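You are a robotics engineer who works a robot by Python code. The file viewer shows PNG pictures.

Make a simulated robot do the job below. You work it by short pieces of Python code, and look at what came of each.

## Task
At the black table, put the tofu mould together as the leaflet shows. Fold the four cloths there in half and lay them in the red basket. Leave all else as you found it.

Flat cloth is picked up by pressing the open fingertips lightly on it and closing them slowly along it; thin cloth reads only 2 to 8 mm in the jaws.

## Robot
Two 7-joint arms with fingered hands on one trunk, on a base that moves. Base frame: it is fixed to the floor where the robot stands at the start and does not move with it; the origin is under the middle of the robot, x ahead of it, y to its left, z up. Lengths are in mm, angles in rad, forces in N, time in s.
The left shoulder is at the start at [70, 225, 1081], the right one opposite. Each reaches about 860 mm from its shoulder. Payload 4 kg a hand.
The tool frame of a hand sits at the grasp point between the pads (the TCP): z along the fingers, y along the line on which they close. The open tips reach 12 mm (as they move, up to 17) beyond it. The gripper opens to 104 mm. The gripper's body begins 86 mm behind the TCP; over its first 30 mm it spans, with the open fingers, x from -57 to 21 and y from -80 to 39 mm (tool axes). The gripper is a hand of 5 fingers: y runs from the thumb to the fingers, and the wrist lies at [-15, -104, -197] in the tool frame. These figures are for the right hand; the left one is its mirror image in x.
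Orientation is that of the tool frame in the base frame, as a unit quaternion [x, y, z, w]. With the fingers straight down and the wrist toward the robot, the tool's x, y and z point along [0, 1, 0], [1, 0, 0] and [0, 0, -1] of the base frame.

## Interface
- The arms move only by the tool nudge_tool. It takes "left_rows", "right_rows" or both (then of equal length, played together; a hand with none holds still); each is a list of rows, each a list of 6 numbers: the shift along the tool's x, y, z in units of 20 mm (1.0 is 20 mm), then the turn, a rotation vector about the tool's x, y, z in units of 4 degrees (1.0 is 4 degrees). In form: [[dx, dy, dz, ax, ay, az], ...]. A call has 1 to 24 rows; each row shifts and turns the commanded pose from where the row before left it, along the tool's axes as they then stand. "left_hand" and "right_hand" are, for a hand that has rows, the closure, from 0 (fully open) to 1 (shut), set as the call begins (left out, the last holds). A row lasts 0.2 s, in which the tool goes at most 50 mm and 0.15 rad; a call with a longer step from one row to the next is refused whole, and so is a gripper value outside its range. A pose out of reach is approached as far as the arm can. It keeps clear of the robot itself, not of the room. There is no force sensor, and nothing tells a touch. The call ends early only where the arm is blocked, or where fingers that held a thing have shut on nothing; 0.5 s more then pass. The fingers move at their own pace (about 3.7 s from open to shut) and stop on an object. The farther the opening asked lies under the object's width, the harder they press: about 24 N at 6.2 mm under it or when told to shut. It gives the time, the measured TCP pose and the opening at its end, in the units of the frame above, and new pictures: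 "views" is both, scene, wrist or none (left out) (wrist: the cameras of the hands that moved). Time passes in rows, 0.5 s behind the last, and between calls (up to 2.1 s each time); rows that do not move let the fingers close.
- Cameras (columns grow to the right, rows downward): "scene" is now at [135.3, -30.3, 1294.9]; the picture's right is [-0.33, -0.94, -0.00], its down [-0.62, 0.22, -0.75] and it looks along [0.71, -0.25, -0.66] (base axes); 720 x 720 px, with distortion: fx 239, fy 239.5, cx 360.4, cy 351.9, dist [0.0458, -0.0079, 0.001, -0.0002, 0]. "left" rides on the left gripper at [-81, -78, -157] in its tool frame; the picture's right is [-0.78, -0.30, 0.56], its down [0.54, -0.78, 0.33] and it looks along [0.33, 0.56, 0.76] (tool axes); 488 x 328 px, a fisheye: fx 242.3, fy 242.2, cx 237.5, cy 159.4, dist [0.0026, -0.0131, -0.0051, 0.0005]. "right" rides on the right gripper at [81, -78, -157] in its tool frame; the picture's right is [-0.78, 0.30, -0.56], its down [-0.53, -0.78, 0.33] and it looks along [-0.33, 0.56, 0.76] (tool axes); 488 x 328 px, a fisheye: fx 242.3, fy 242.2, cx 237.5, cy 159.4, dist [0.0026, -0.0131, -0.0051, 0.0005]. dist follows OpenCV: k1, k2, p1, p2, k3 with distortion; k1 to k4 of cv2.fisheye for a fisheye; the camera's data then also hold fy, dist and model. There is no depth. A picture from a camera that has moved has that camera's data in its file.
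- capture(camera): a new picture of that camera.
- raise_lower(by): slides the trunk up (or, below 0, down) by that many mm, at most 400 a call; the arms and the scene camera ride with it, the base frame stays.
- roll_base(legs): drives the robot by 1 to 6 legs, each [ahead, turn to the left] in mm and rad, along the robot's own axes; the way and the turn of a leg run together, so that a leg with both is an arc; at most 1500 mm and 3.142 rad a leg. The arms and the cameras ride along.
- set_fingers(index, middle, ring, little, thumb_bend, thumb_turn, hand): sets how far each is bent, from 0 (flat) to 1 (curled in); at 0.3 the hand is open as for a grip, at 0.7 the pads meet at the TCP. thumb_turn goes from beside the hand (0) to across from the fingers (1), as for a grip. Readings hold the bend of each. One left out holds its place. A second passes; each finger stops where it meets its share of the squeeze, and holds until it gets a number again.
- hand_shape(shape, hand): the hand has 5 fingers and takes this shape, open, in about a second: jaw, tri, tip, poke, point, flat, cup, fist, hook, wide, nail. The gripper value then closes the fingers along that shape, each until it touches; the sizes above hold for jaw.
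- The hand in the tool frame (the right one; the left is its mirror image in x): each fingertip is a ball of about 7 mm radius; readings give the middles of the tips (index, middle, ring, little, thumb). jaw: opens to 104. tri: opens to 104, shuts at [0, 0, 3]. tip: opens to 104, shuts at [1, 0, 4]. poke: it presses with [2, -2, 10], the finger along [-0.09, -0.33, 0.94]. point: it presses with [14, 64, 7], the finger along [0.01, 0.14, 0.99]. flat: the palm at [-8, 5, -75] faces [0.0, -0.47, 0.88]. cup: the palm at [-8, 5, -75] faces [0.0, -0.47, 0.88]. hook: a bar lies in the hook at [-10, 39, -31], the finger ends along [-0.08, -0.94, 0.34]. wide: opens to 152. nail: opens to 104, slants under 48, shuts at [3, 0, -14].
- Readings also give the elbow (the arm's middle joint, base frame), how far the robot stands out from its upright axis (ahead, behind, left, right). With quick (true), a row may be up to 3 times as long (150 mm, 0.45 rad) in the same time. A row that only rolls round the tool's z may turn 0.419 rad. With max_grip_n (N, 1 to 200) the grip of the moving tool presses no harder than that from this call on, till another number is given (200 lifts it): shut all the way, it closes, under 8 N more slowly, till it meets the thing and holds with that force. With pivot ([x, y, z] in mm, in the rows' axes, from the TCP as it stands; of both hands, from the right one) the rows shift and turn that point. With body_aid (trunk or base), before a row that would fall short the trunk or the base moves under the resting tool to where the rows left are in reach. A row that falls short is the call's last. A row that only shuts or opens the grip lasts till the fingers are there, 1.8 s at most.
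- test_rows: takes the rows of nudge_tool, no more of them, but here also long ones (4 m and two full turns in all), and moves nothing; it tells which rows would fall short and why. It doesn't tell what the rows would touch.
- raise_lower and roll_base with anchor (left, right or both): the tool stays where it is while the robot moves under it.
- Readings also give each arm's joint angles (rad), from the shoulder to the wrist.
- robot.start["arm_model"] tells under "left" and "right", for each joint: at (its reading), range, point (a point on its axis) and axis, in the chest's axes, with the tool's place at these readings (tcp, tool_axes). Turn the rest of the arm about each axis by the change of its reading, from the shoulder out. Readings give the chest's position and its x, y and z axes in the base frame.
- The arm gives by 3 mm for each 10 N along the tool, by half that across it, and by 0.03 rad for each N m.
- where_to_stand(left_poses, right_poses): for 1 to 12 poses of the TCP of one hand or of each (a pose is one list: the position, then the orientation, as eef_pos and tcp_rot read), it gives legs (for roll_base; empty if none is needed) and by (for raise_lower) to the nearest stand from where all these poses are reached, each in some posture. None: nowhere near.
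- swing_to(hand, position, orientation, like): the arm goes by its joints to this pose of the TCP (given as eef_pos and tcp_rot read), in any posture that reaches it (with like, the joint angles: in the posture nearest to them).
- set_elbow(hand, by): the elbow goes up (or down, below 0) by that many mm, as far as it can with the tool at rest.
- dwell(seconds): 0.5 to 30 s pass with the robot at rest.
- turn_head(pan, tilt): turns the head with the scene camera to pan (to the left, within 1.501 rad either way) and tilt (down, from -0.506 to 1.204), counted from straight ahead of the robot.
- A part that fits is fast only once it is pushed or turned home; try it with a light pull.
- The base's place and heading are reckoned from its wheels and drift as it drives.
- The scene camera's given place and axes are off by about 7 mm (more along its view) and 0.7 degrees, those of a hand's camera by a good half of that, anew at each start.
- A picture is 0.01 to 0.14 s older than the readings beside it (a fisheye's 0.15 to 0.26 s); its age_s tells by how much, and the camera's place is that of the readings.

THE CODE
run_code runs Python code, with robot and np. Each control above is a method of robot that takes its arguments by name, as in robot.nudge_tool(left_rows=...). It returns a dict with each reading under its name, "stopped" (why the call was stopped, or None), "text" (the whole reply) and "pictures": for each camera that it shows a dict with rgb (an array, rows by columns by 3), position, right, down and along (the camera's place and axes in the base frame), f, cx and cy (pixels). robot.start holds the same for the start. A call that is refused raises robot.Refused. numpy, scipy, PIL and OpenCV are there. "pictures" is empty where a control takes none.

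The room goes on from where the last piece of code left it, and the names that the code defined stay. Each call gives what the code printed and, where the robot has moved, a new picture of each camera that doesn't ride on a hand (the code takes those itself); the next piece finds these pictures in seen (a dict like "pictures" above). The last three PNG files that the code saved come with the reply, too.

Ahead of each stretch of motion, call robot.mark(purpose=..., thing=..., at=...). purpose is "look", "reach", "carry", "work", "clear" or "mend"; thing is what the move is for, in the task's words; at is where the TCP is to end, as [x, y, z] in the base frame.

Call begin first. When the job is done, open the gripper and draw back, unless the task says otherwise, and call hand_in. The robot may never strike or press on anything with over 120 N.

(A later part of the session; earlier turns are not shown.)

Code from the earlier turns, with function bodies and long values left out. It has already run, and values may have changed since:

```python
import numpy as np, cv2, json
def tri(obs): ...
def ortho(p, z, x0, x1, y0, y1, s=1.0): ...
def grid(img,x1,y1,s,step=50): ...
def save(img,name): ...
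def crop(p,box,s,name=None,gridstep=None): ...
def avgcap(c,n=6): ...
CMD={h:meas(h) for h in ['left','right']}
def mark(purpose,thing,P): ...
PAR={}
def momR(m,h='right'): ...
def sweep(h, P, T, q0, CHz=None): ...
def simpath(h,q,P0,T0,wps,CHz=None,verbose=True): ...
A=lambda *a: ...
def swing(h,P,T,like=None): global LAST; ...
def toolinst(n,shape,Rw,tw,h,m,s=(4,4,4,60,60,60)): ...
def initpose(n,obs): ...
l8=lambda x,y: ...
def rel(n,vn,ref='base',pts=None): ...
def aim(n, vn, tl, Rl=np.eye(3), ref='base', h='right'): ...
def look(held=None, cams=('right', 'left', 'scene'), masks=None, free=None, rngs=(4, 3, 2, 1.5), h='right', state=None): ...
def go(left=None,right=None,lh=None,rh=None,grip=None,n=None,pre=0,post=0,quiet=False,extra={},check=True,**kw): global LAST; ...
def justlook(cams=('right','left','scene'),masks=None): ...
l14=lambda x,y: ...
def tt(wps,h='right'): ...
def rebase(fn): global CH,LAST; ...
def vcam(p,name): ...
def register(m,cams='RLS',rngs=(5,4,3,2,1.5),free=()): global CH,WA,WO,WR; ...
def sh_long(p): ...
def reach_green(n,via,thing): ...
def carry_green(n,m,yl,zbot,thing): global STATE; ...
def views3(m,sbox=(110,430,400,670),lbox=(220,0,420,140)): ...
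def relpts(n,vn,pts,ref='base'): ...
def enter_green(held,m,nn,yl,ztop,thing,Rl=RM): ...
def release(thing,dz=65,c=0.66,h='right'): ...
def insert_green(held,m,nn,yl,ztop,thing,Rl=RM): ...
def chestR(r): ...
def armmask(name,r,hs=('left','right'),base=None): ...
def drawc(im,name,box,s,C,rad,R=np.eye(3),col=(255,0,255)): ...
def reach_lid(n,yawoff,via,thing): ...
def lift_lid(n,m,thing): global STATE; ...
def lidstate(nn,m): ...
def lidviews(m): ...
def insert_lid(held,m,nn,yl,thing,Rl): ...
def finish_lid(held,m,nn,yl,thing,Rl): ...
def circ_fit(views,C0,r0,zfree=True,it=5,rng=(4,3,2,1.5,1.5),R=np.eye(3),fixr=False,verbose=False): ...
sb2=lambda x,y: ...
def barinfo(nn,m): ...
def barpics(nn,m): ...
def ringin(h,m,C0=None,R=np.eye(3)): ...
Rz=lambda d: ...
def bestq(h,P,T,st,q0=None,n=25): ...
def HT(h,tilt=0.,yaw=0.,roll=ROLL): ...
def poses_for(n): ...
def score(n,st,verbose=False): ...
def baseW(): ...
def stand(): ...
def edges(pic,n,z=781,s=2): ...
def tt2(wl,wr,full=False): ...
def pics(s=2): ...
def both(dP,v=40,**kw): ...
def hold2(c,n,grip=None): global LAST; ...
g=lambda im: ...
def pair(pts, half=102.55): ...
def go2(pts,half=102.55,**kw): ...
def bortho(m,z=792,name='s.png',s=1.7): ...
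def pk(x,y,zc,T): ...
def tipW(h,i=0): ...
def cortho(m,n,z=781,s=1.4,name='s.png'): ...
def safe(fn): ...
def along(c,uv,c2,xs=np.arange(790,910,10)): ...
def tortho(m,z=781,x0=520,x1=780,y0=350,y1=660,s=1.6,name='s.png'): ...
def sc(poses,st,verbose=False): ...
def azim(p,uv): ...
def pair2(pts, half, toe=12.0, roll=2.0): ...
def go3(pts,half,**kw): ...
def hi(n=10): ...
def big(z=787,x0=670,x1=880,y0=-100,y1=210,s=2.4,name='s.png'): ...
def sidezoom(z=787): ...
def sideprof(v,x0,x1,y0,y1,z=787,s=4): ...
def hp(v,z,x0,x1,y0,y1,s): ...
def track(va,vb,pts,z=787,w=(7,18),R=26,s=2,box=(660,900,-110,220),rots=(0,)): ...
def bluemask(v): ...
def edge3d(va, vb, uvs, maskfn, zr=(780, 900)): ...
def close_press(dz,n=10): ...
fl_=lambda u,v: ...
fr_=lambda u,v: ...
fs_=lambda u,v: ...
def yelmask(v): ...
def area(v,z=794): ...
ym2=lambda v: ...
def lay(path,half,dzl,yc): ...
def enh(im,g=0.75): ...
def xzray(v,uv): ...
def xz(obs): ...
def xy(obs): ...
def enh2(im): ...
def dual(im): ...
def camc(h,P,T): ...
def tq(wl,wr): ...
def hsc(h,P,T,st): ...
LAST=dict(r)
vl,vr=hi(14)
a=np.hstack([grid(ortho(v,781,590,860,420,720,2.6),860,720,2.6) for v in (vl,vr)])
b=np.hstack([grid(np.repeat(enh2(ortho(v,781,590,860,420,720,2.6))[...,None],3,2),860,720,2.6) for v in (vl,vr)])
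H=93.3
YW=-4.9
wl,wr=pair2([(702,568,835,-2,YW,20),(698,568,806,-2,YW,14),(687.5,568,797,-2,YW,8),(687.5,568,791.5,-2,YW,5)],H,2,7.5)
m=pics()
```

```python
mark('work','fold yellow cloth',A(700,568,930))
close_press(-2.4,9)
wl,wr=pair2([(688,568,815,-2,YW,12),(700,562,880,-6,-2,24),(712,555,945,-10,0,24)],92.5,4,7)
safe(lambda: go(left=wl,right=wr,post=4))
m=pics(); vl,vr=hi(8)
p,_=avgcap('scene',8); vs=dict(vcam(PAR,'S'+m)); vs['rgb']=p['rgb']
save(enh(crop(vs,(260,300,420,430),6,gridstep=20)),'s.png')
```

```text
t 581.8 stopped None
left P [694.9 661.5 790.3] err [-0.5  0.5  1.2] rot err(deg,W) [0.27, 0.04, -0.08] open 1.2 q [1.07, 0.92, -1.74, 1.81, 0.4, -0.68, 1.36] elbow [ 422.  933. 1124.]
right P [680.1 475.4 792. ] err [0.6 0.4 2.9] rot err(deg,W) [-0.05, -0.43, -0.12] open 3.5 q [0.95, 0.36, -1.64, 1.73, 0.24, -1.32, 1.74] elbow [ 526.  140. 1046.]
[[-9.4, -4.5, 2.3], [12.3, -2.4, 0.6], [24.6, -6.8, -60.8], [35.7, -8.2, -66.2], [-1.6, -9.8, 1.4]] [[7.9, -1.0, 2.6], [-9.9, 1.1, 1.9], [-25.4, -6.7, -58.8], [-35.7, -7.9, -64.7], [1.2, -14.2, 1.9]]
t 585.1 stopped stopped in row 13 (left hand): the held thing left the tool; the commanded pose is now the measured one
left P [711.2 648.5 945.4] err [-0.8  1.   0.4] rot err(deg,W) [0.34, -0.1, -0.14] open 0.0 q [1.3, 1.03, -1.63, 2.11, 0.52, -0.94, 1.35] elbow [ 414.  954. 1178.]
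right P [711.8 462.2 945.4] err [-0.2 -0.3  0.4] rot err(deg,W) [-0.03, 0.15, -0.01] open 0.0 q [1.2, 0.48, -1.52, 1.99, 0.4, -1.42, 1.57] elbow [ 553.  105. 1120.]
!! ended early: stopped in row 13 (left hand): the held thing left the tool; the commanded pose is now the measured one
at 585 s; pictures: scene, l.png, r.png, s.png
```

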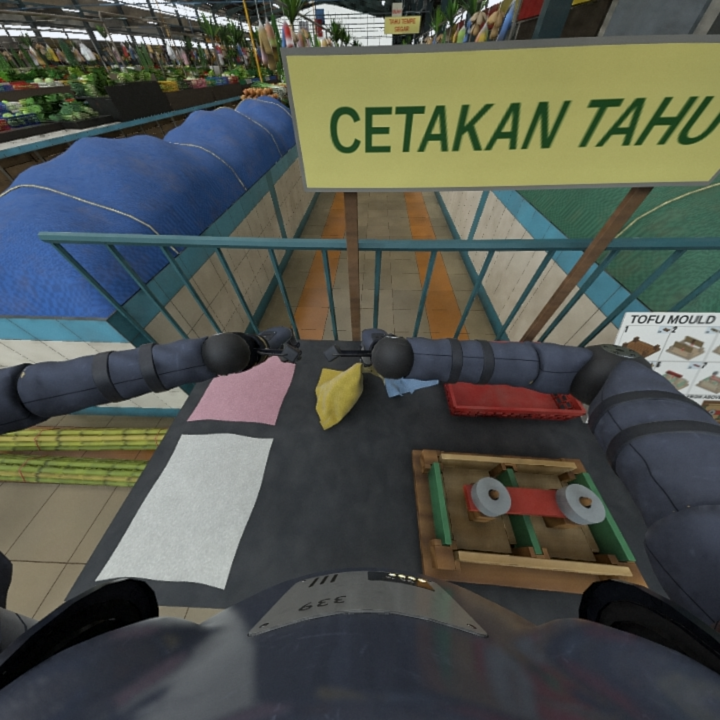

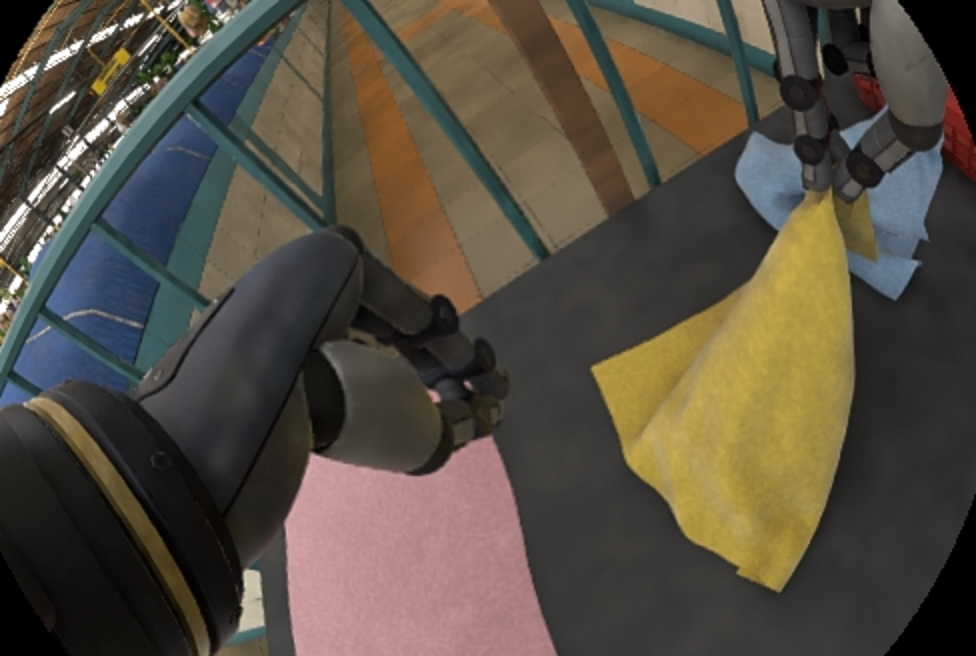

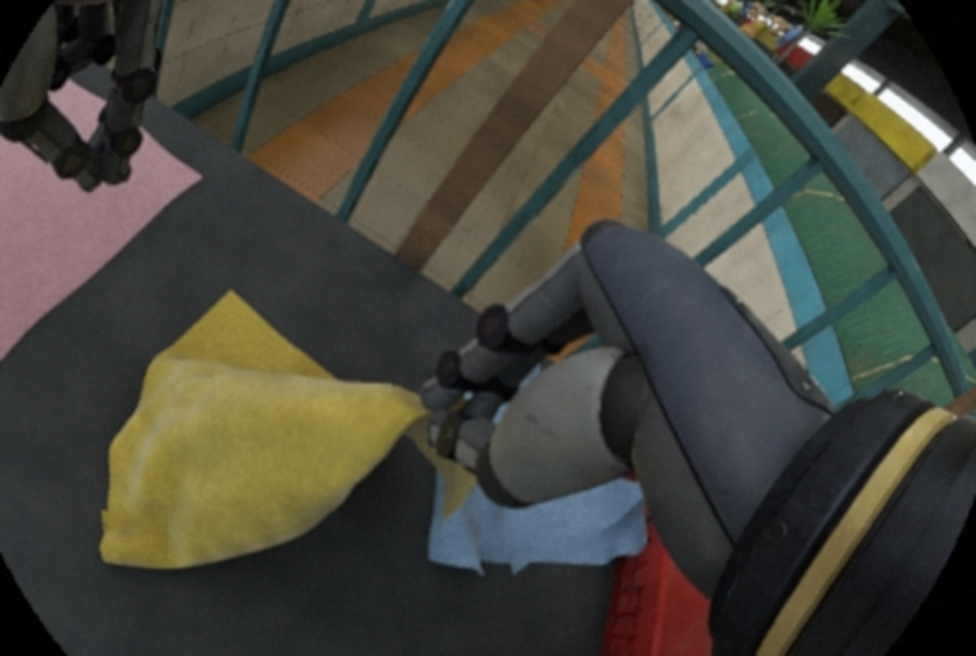

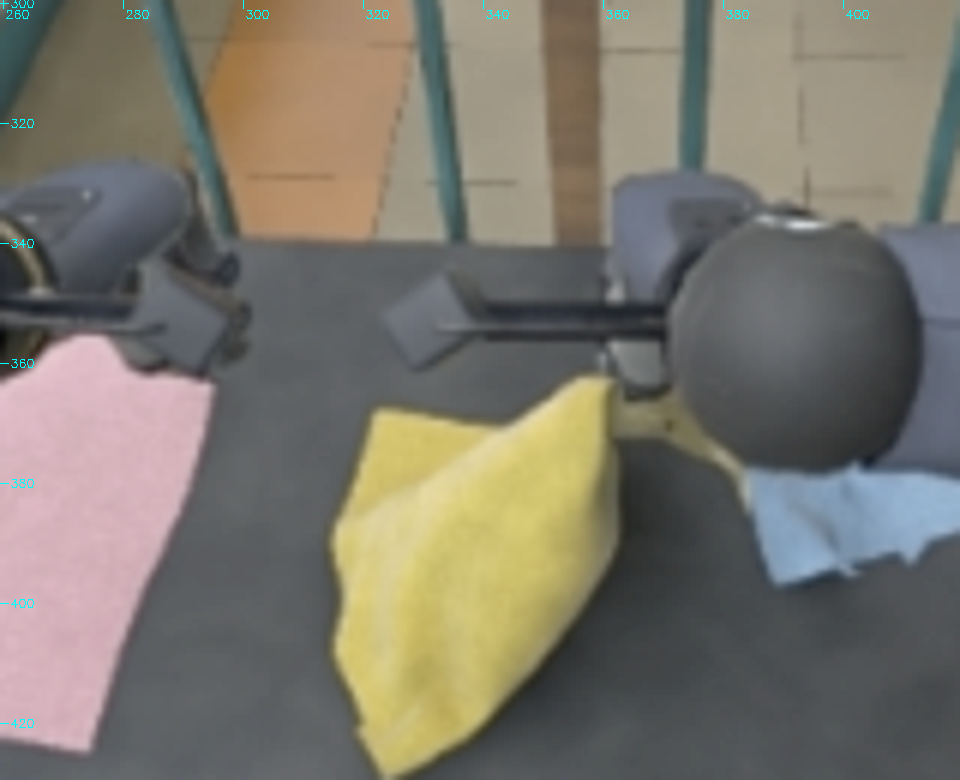

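```python
print(LAST['left_fingertips'],LAST['right_fingertips'])
save(dual(crop(vl,(280,80,460,310),3.5,gridstep=20)),'l.png')
save(dual(crop(vr,(35,130,255,300),4,gridstep=20)),'r.png')
a=np.hstack([grid(ortho(v,783,540,860,420,700,1.9),860,700,1.9) for v in (vl,vs,vr)]); save(a,'s.png')
print('far corner',tri([(vl,(296,184)),(vr,(116,145)),(vs,(322,367.5))]))
print('near pt',tri([(vl,(390,295.5)),(vr,(51,280)),(vs,(324,429))]))
```

```text
[[-7.6, 2.6, 2.9], [8.6, 1.6, 3.1], [25.0, -6.6, -57.9], [36.7, -7.6, -64.7], [0.7, -5.5, 1.8]] [[8.9, -1.2, 3.4], [-8.6, -1.8, 3.2], [-25.0, -4.0, -66.2], [-36.2, -5.5, -71.4], [1.0, -12.1, 2.1]]
far corner (array([803.8, 610.5, 776.9]), [array([-0.8, -0.9]), array([-1.2,  0.2]), array([0.5, 0.2])])
near pt (array([588.6, 573.3, 784.9]), [array([-0. , -0.1]), array([0.5, 0.5]), array([-0.3, -0. ])])
at 585 s; pictures: l.png, r.png, s.png
```

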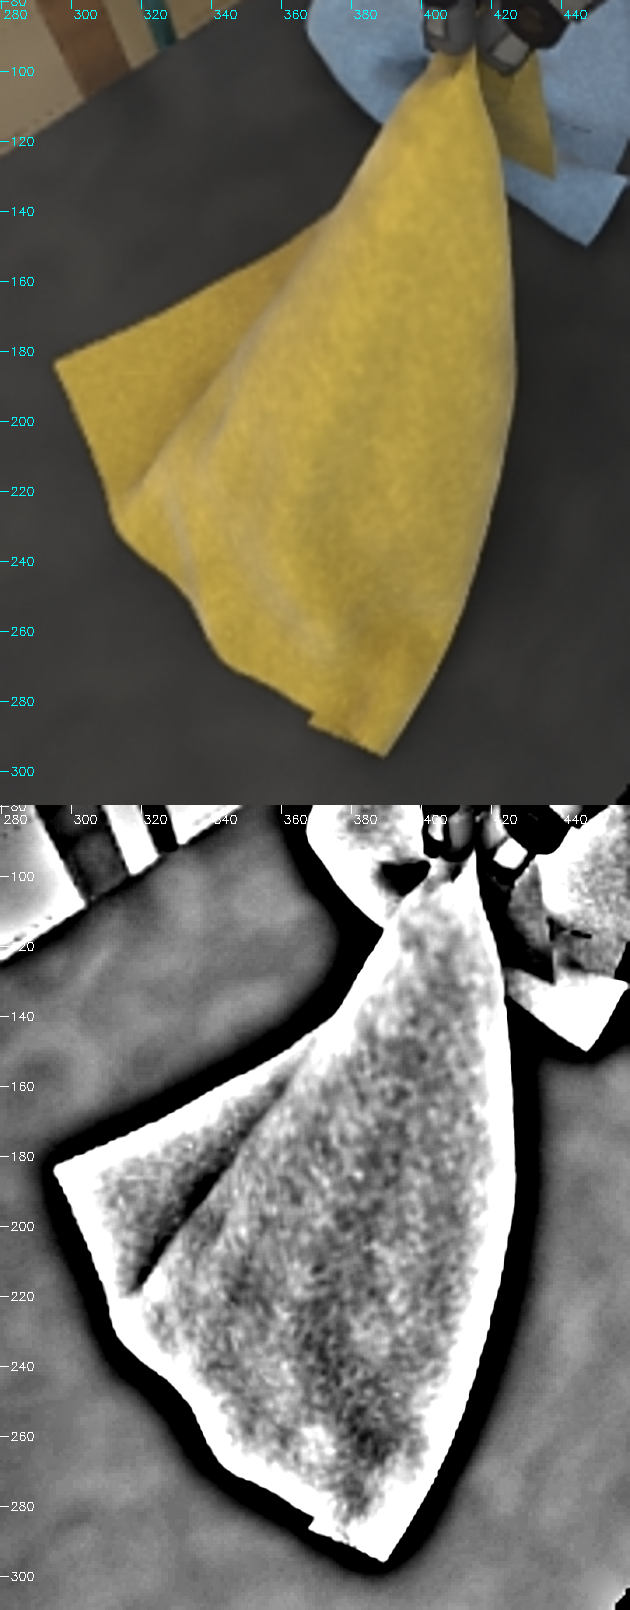

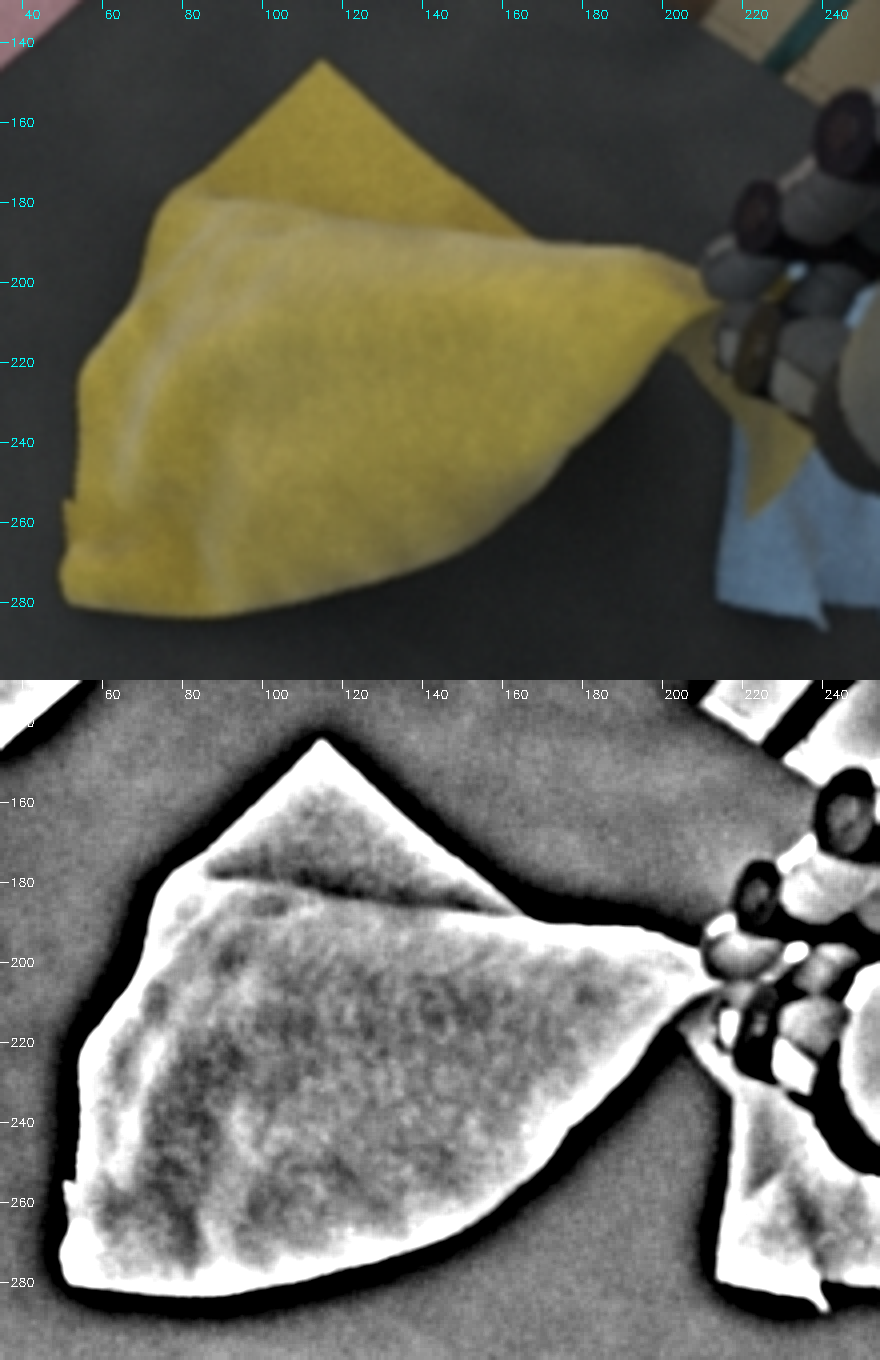

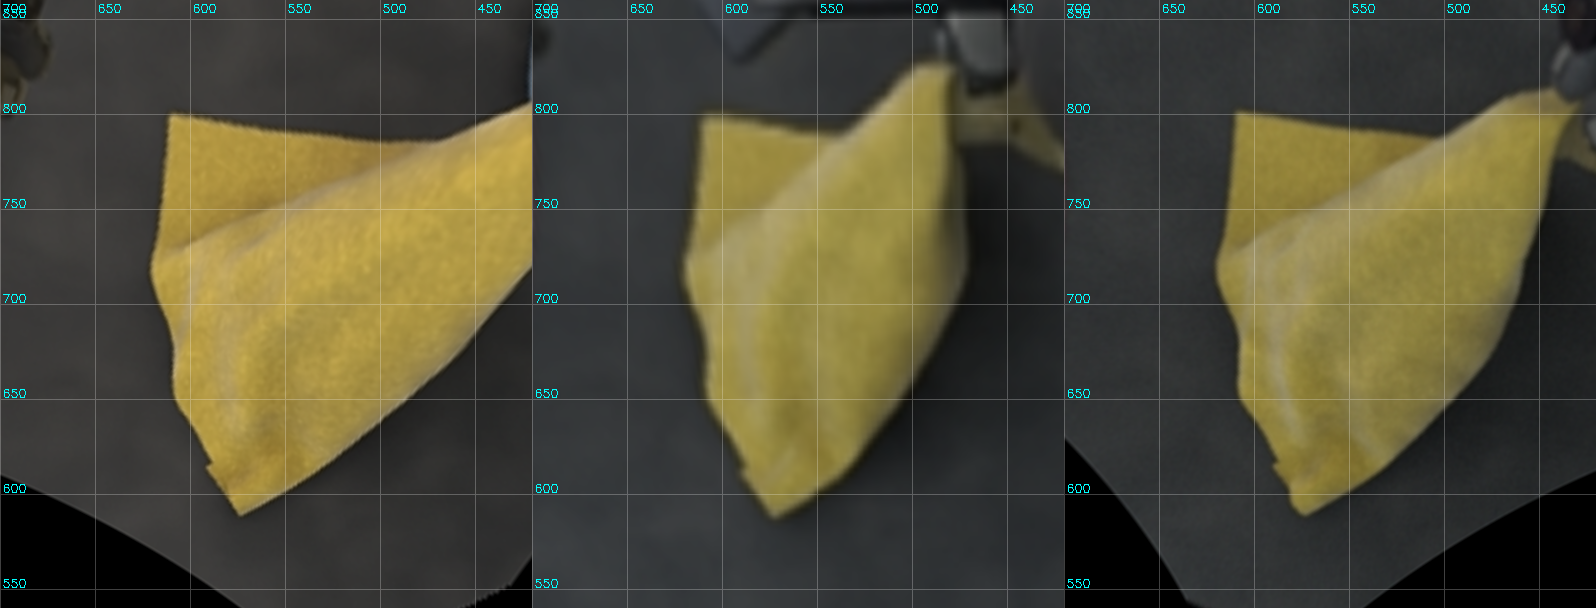

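```python
mark('mend','yellow cloth midline',A(671,585,792))
wr=[(A(704,432,905),HT('right',-8,4,8),14),(A(692,408,856),HT('right',-6,3,9),14)]
wl=[(A(680,606,868),HT('left',-2,-2,5),20)]
safe(lambda: go(left=wl,right=wr,lh=0.52,post=3))
m=pics(); vl,vr=hi(12)
p,_=avgcap('scene',8); vs=dict(vcam(PAR,'S'+m)); vs['rgb']=p['rgb']
a=np.hstack([grid(ortho(v,783,540,860,400,680,1.9),860,680,1.9) for v in (vl,vs,vr)]); save(a,'s.png')
```

```text
t 587.8 stopped None
left P [680.2 606.1 867.6] err [ 0.2  0.1 -0.4] rot err(deg,W) [-0.17, -0.13, -0.22] open 48.7 q [1.18, 0.85, -1.68, 2.05, 0.46, -1.07, 1.46] elbow [ 449.  918. 1138.]
right P [691.5 408.4 855.6] err [-0.5  0.4 -0.4] rot err(deg,W) [0.27, 0.03, 0.21] open 0.0 q [1.03, 0.64, -1.59, 1.98, 0.28, -1.21, 1.61] elbow [ 510.   55. 1087.]
at 588 s; pictures: scene, l.png, r.png, s.png
```

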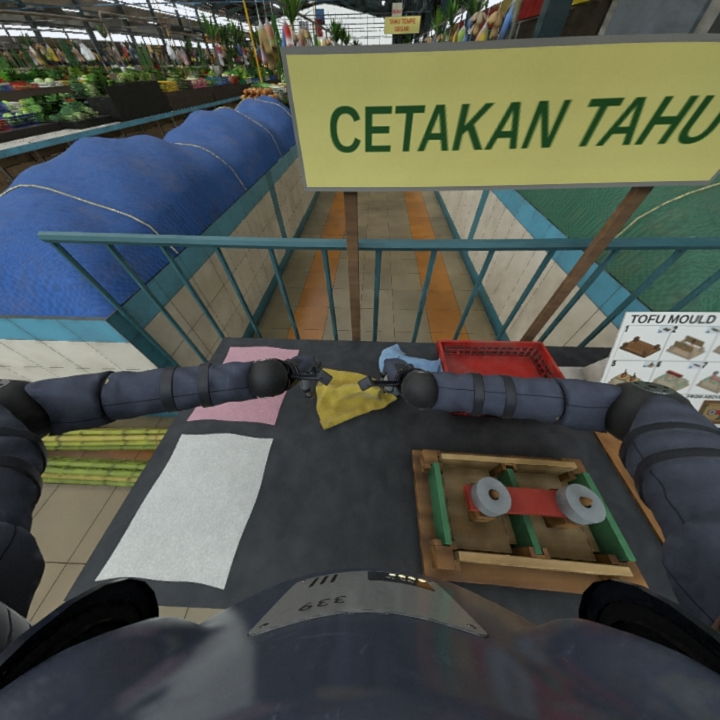

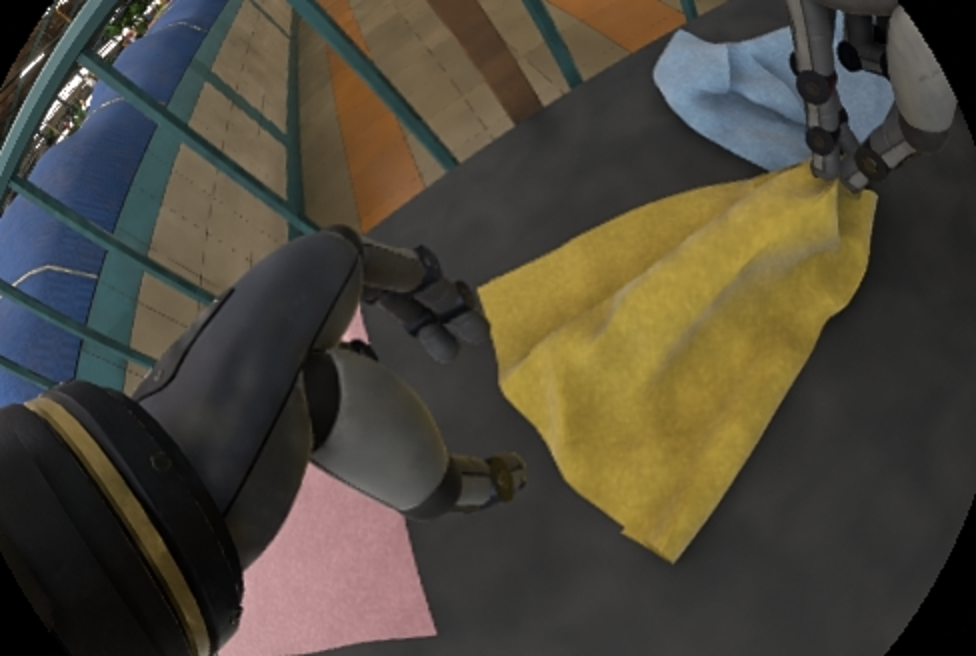

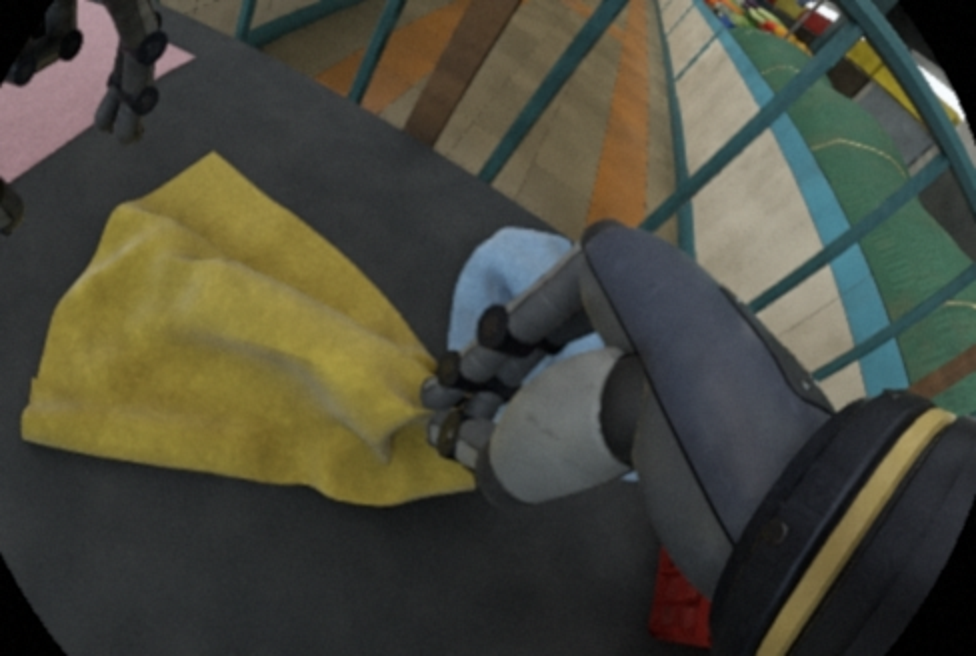

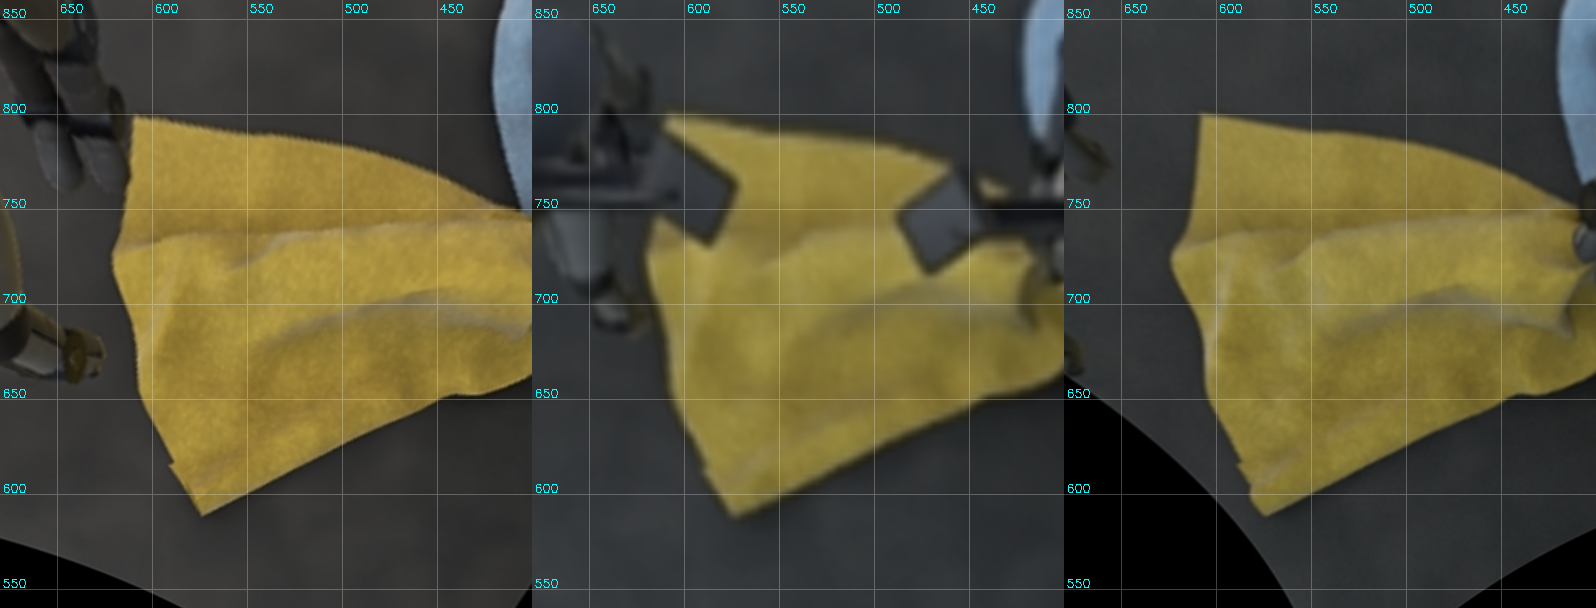

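```python
TL=HT('left',-1,5,4)
safe(lambda: go(left=[(A(672,583,825),TL,18),(A(672,582,798),TL,10),(A(672,582,789.5),TL,5)],post=0))
print([tipW('left',i).round(1) for i in (0,1,4)])
safe(lambda: go(left=[(A(672,582,787.5),TL,5)],lh=1.0,post=10,check=False))
print(LAST['left_fingertips'])
m=pics(); tortho(m,783,540,860,400,680,1.8)
```

```text
t 589.8 stopped None
left P [672.4 581.7 792.6] err [ 0.4 -0.3  3.1] rot err(deg,W) [-0.26, -0.28, -0.04] open 49.3 q [1.02, 0.69, -1.71, 1.89, 0.28, -1.15, 1.65] elbow [ 463.  878. 1088.]
[array([705.1, 574.9, 789.7]), array([703.6, 591.6, 788.1]), array([639.3, 578.6, 789.1])]
t 592.5 stopped None
left P [671.  580.4 790.5] err [-1.  -1.6  3. ] rot err(deg,W) [-0.4, -0.1, -0.14] open 4.1 q [1.02, 0.68, -1.71, 1.89, 0.28, -1.15, 1.65] elbow [ 463.  877. 1086.]
[[-8.9, -2.0, 1.8], [8.7, -1.2, -0.8], [24.2, -7.2, -61.4], [35.9, -6.9, -68.7], [0.7, -13.3, 1.2]]
at 593 s; pictures: scene, l.png, r.png, s.png
```

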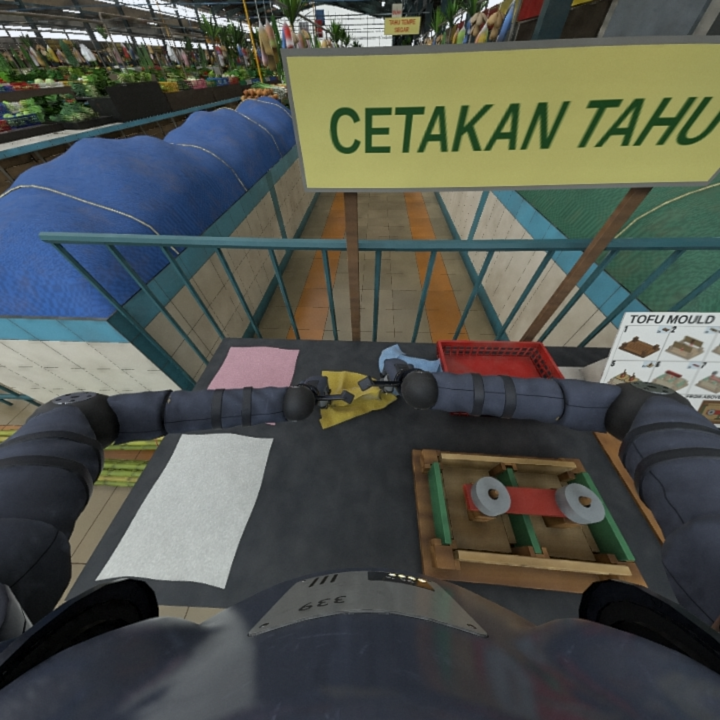

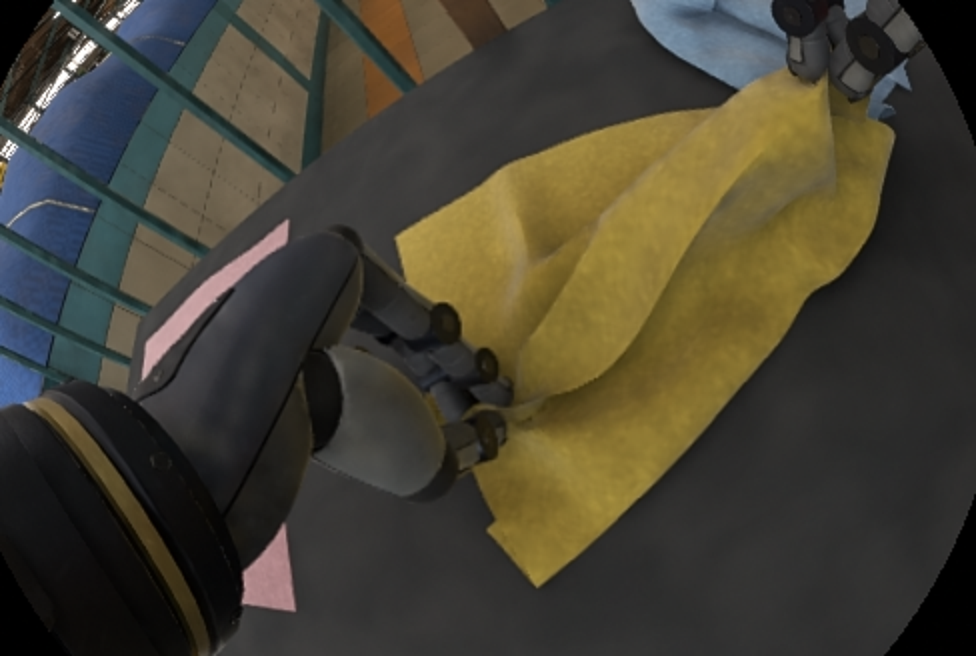

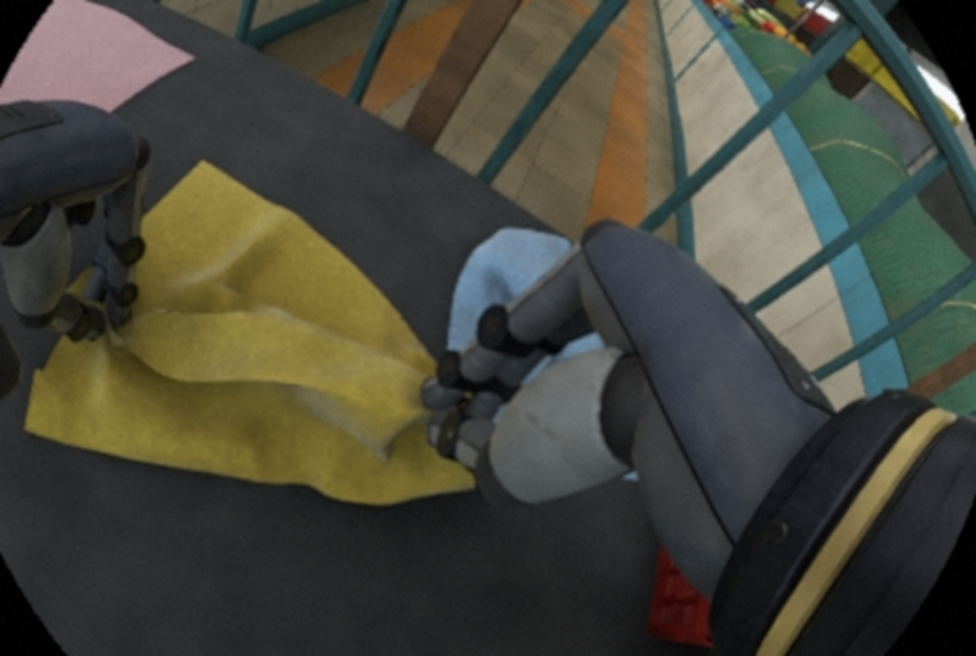

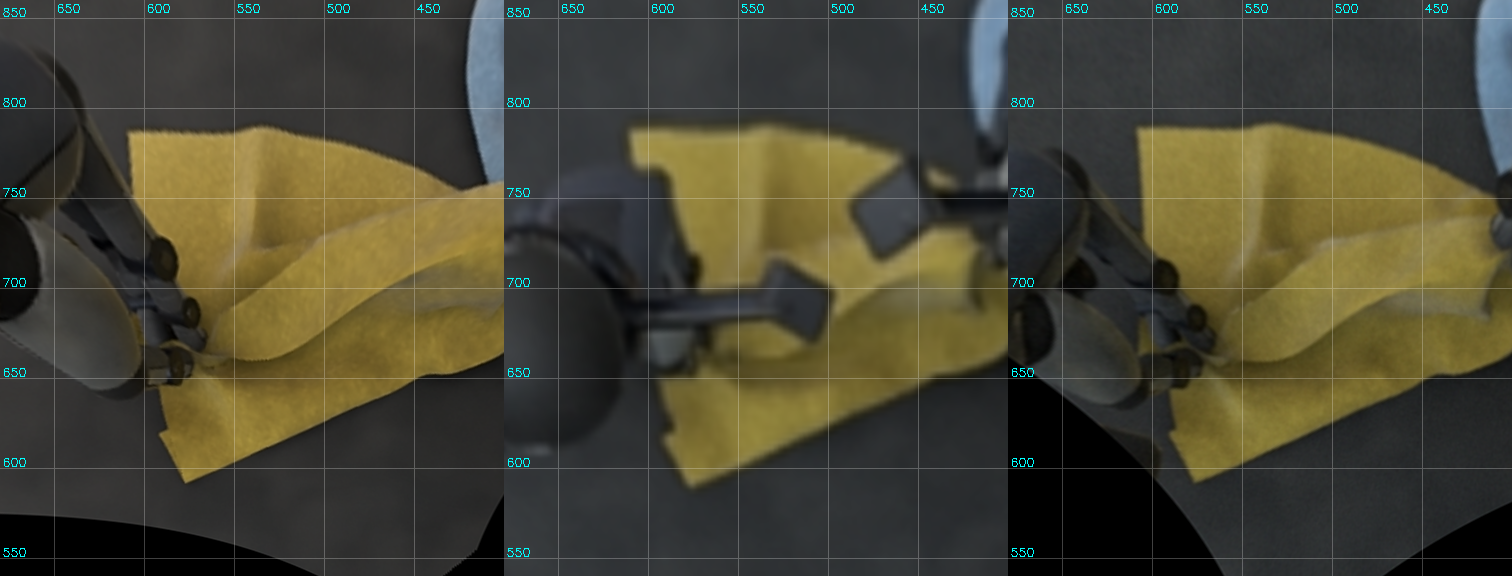

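```python
mark('work','fold yellow cloth',A(705,520,940))
wl=[(A(673,585,815),HT('left',-2,4,5),10),(A(688,603,880),HT('left',-6,-1,6),20),(A(705,615,945),HT('left',-10,-4,7),20)]
wr=[(A(692,409,862),HT('right',-6,3,9),10),(A(697,416,895),HT('right',-8,4,8),20),(A(705,425,945),HT('right',-10,4,7),20)]
safe(lambda: go(left=wl,right=wr,post=4))
m=pics(); vl,vr=hi(8)
p,_=avgcap('scene',8); vs=dict(vcam(PAR,'S'+m)); vs['rgb']=p['rgb']
save(enh(crop(vs,(280,320,420,430),7,gridstep=20)),'s.png')
```

```text
t 595.7 stopped None
left P [704.9 615.4 944.7] err [-0.1  0.4 -0.3] rot err(deg,W) [0.04, 0.13, -0.02] open 0.9 q [1.28, 0.94, -1.61, 2.13, 0.49, -1.03, 1.41] elbow [ 434.  938. 1168.]
right P [705.  425.3 944.6] err [-0.   0.3 -0.4] rot err(deg,W) [0.26, 0.38, -0.13] open 0.0 q [1.18, 0.6, -1.52, 2.08, 0.4, -1.39, 1.55] elbow [ 536.   68. 1122.]
at 596 s; pictures: scene, l.png, r.png, s.png
```

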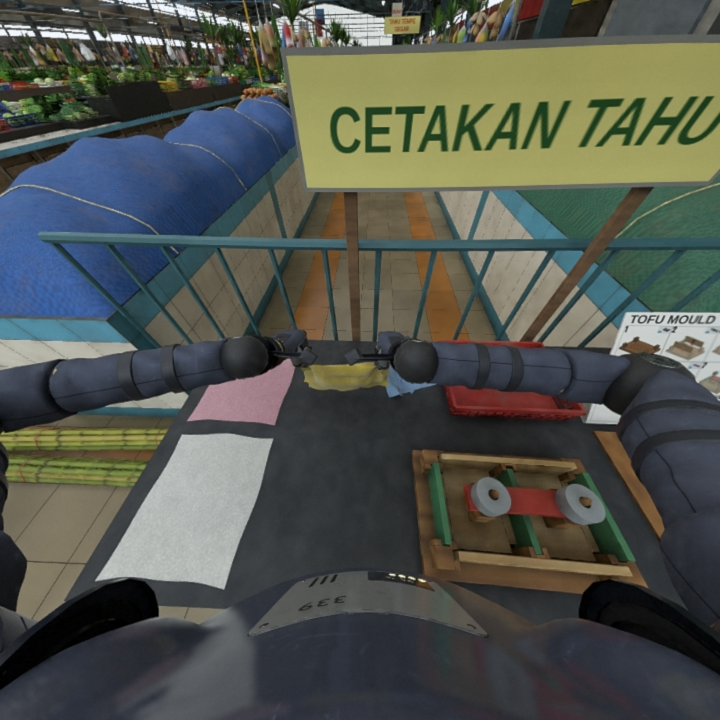

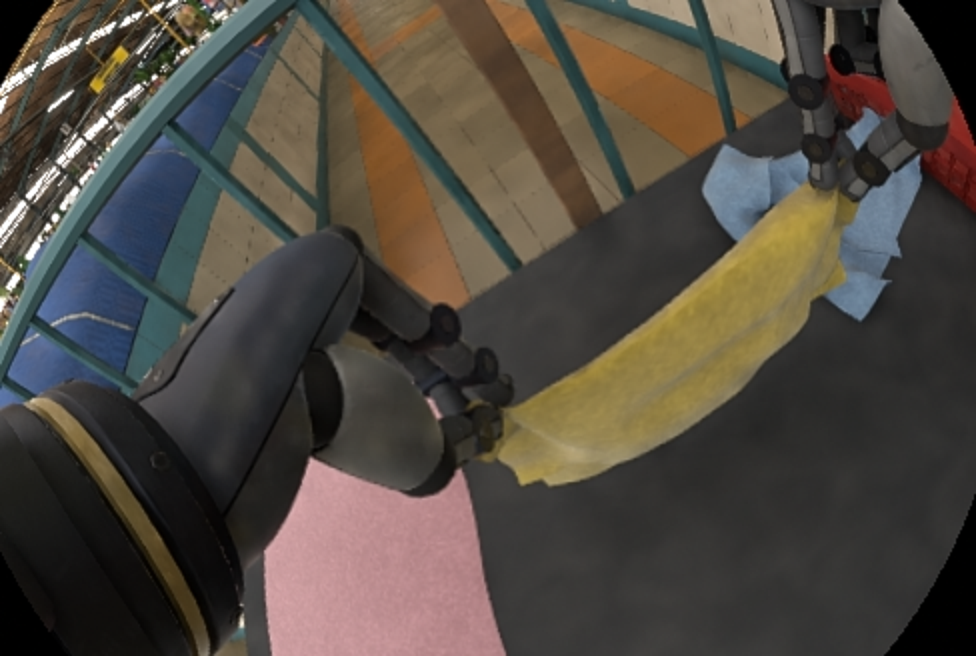

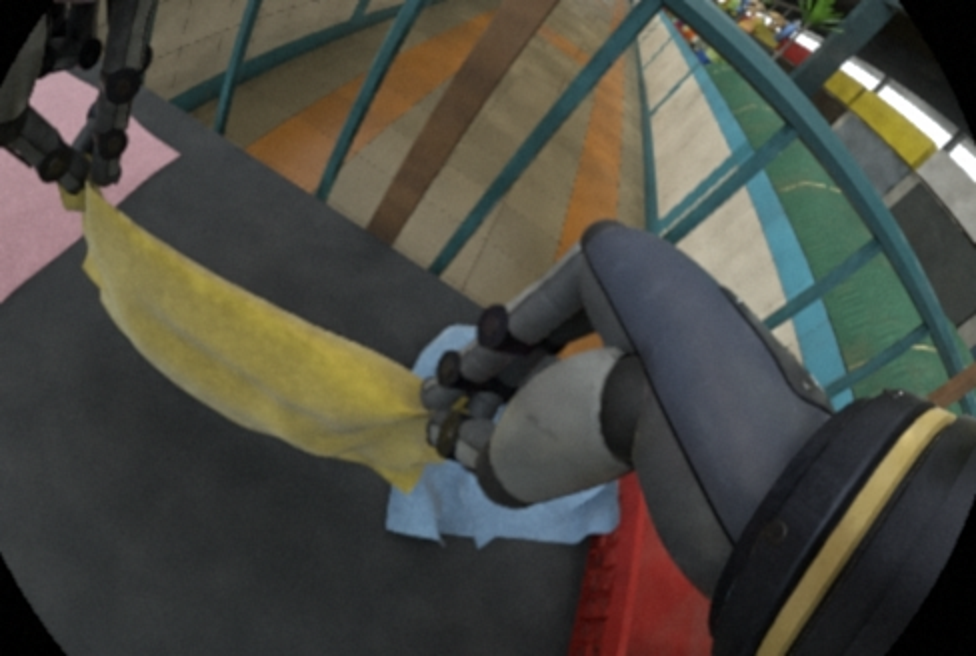

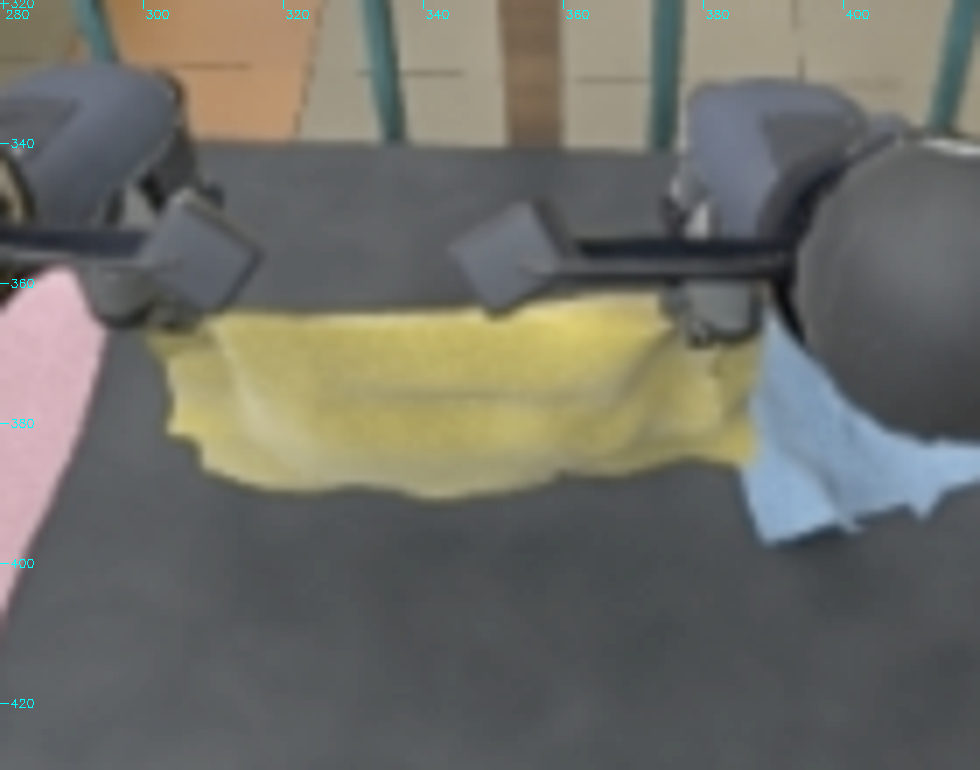

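```python
vl,vr=hi(14)
save(dual(crop(vl,(225,80,445,260),4.2,gridstep=20)),'l.png')
save(dual(crop(vr,(20,80,240,260),4.2,gridstep=20)),'r.png')
```

```text
at 596 s; pictures: l.png, r.png
```

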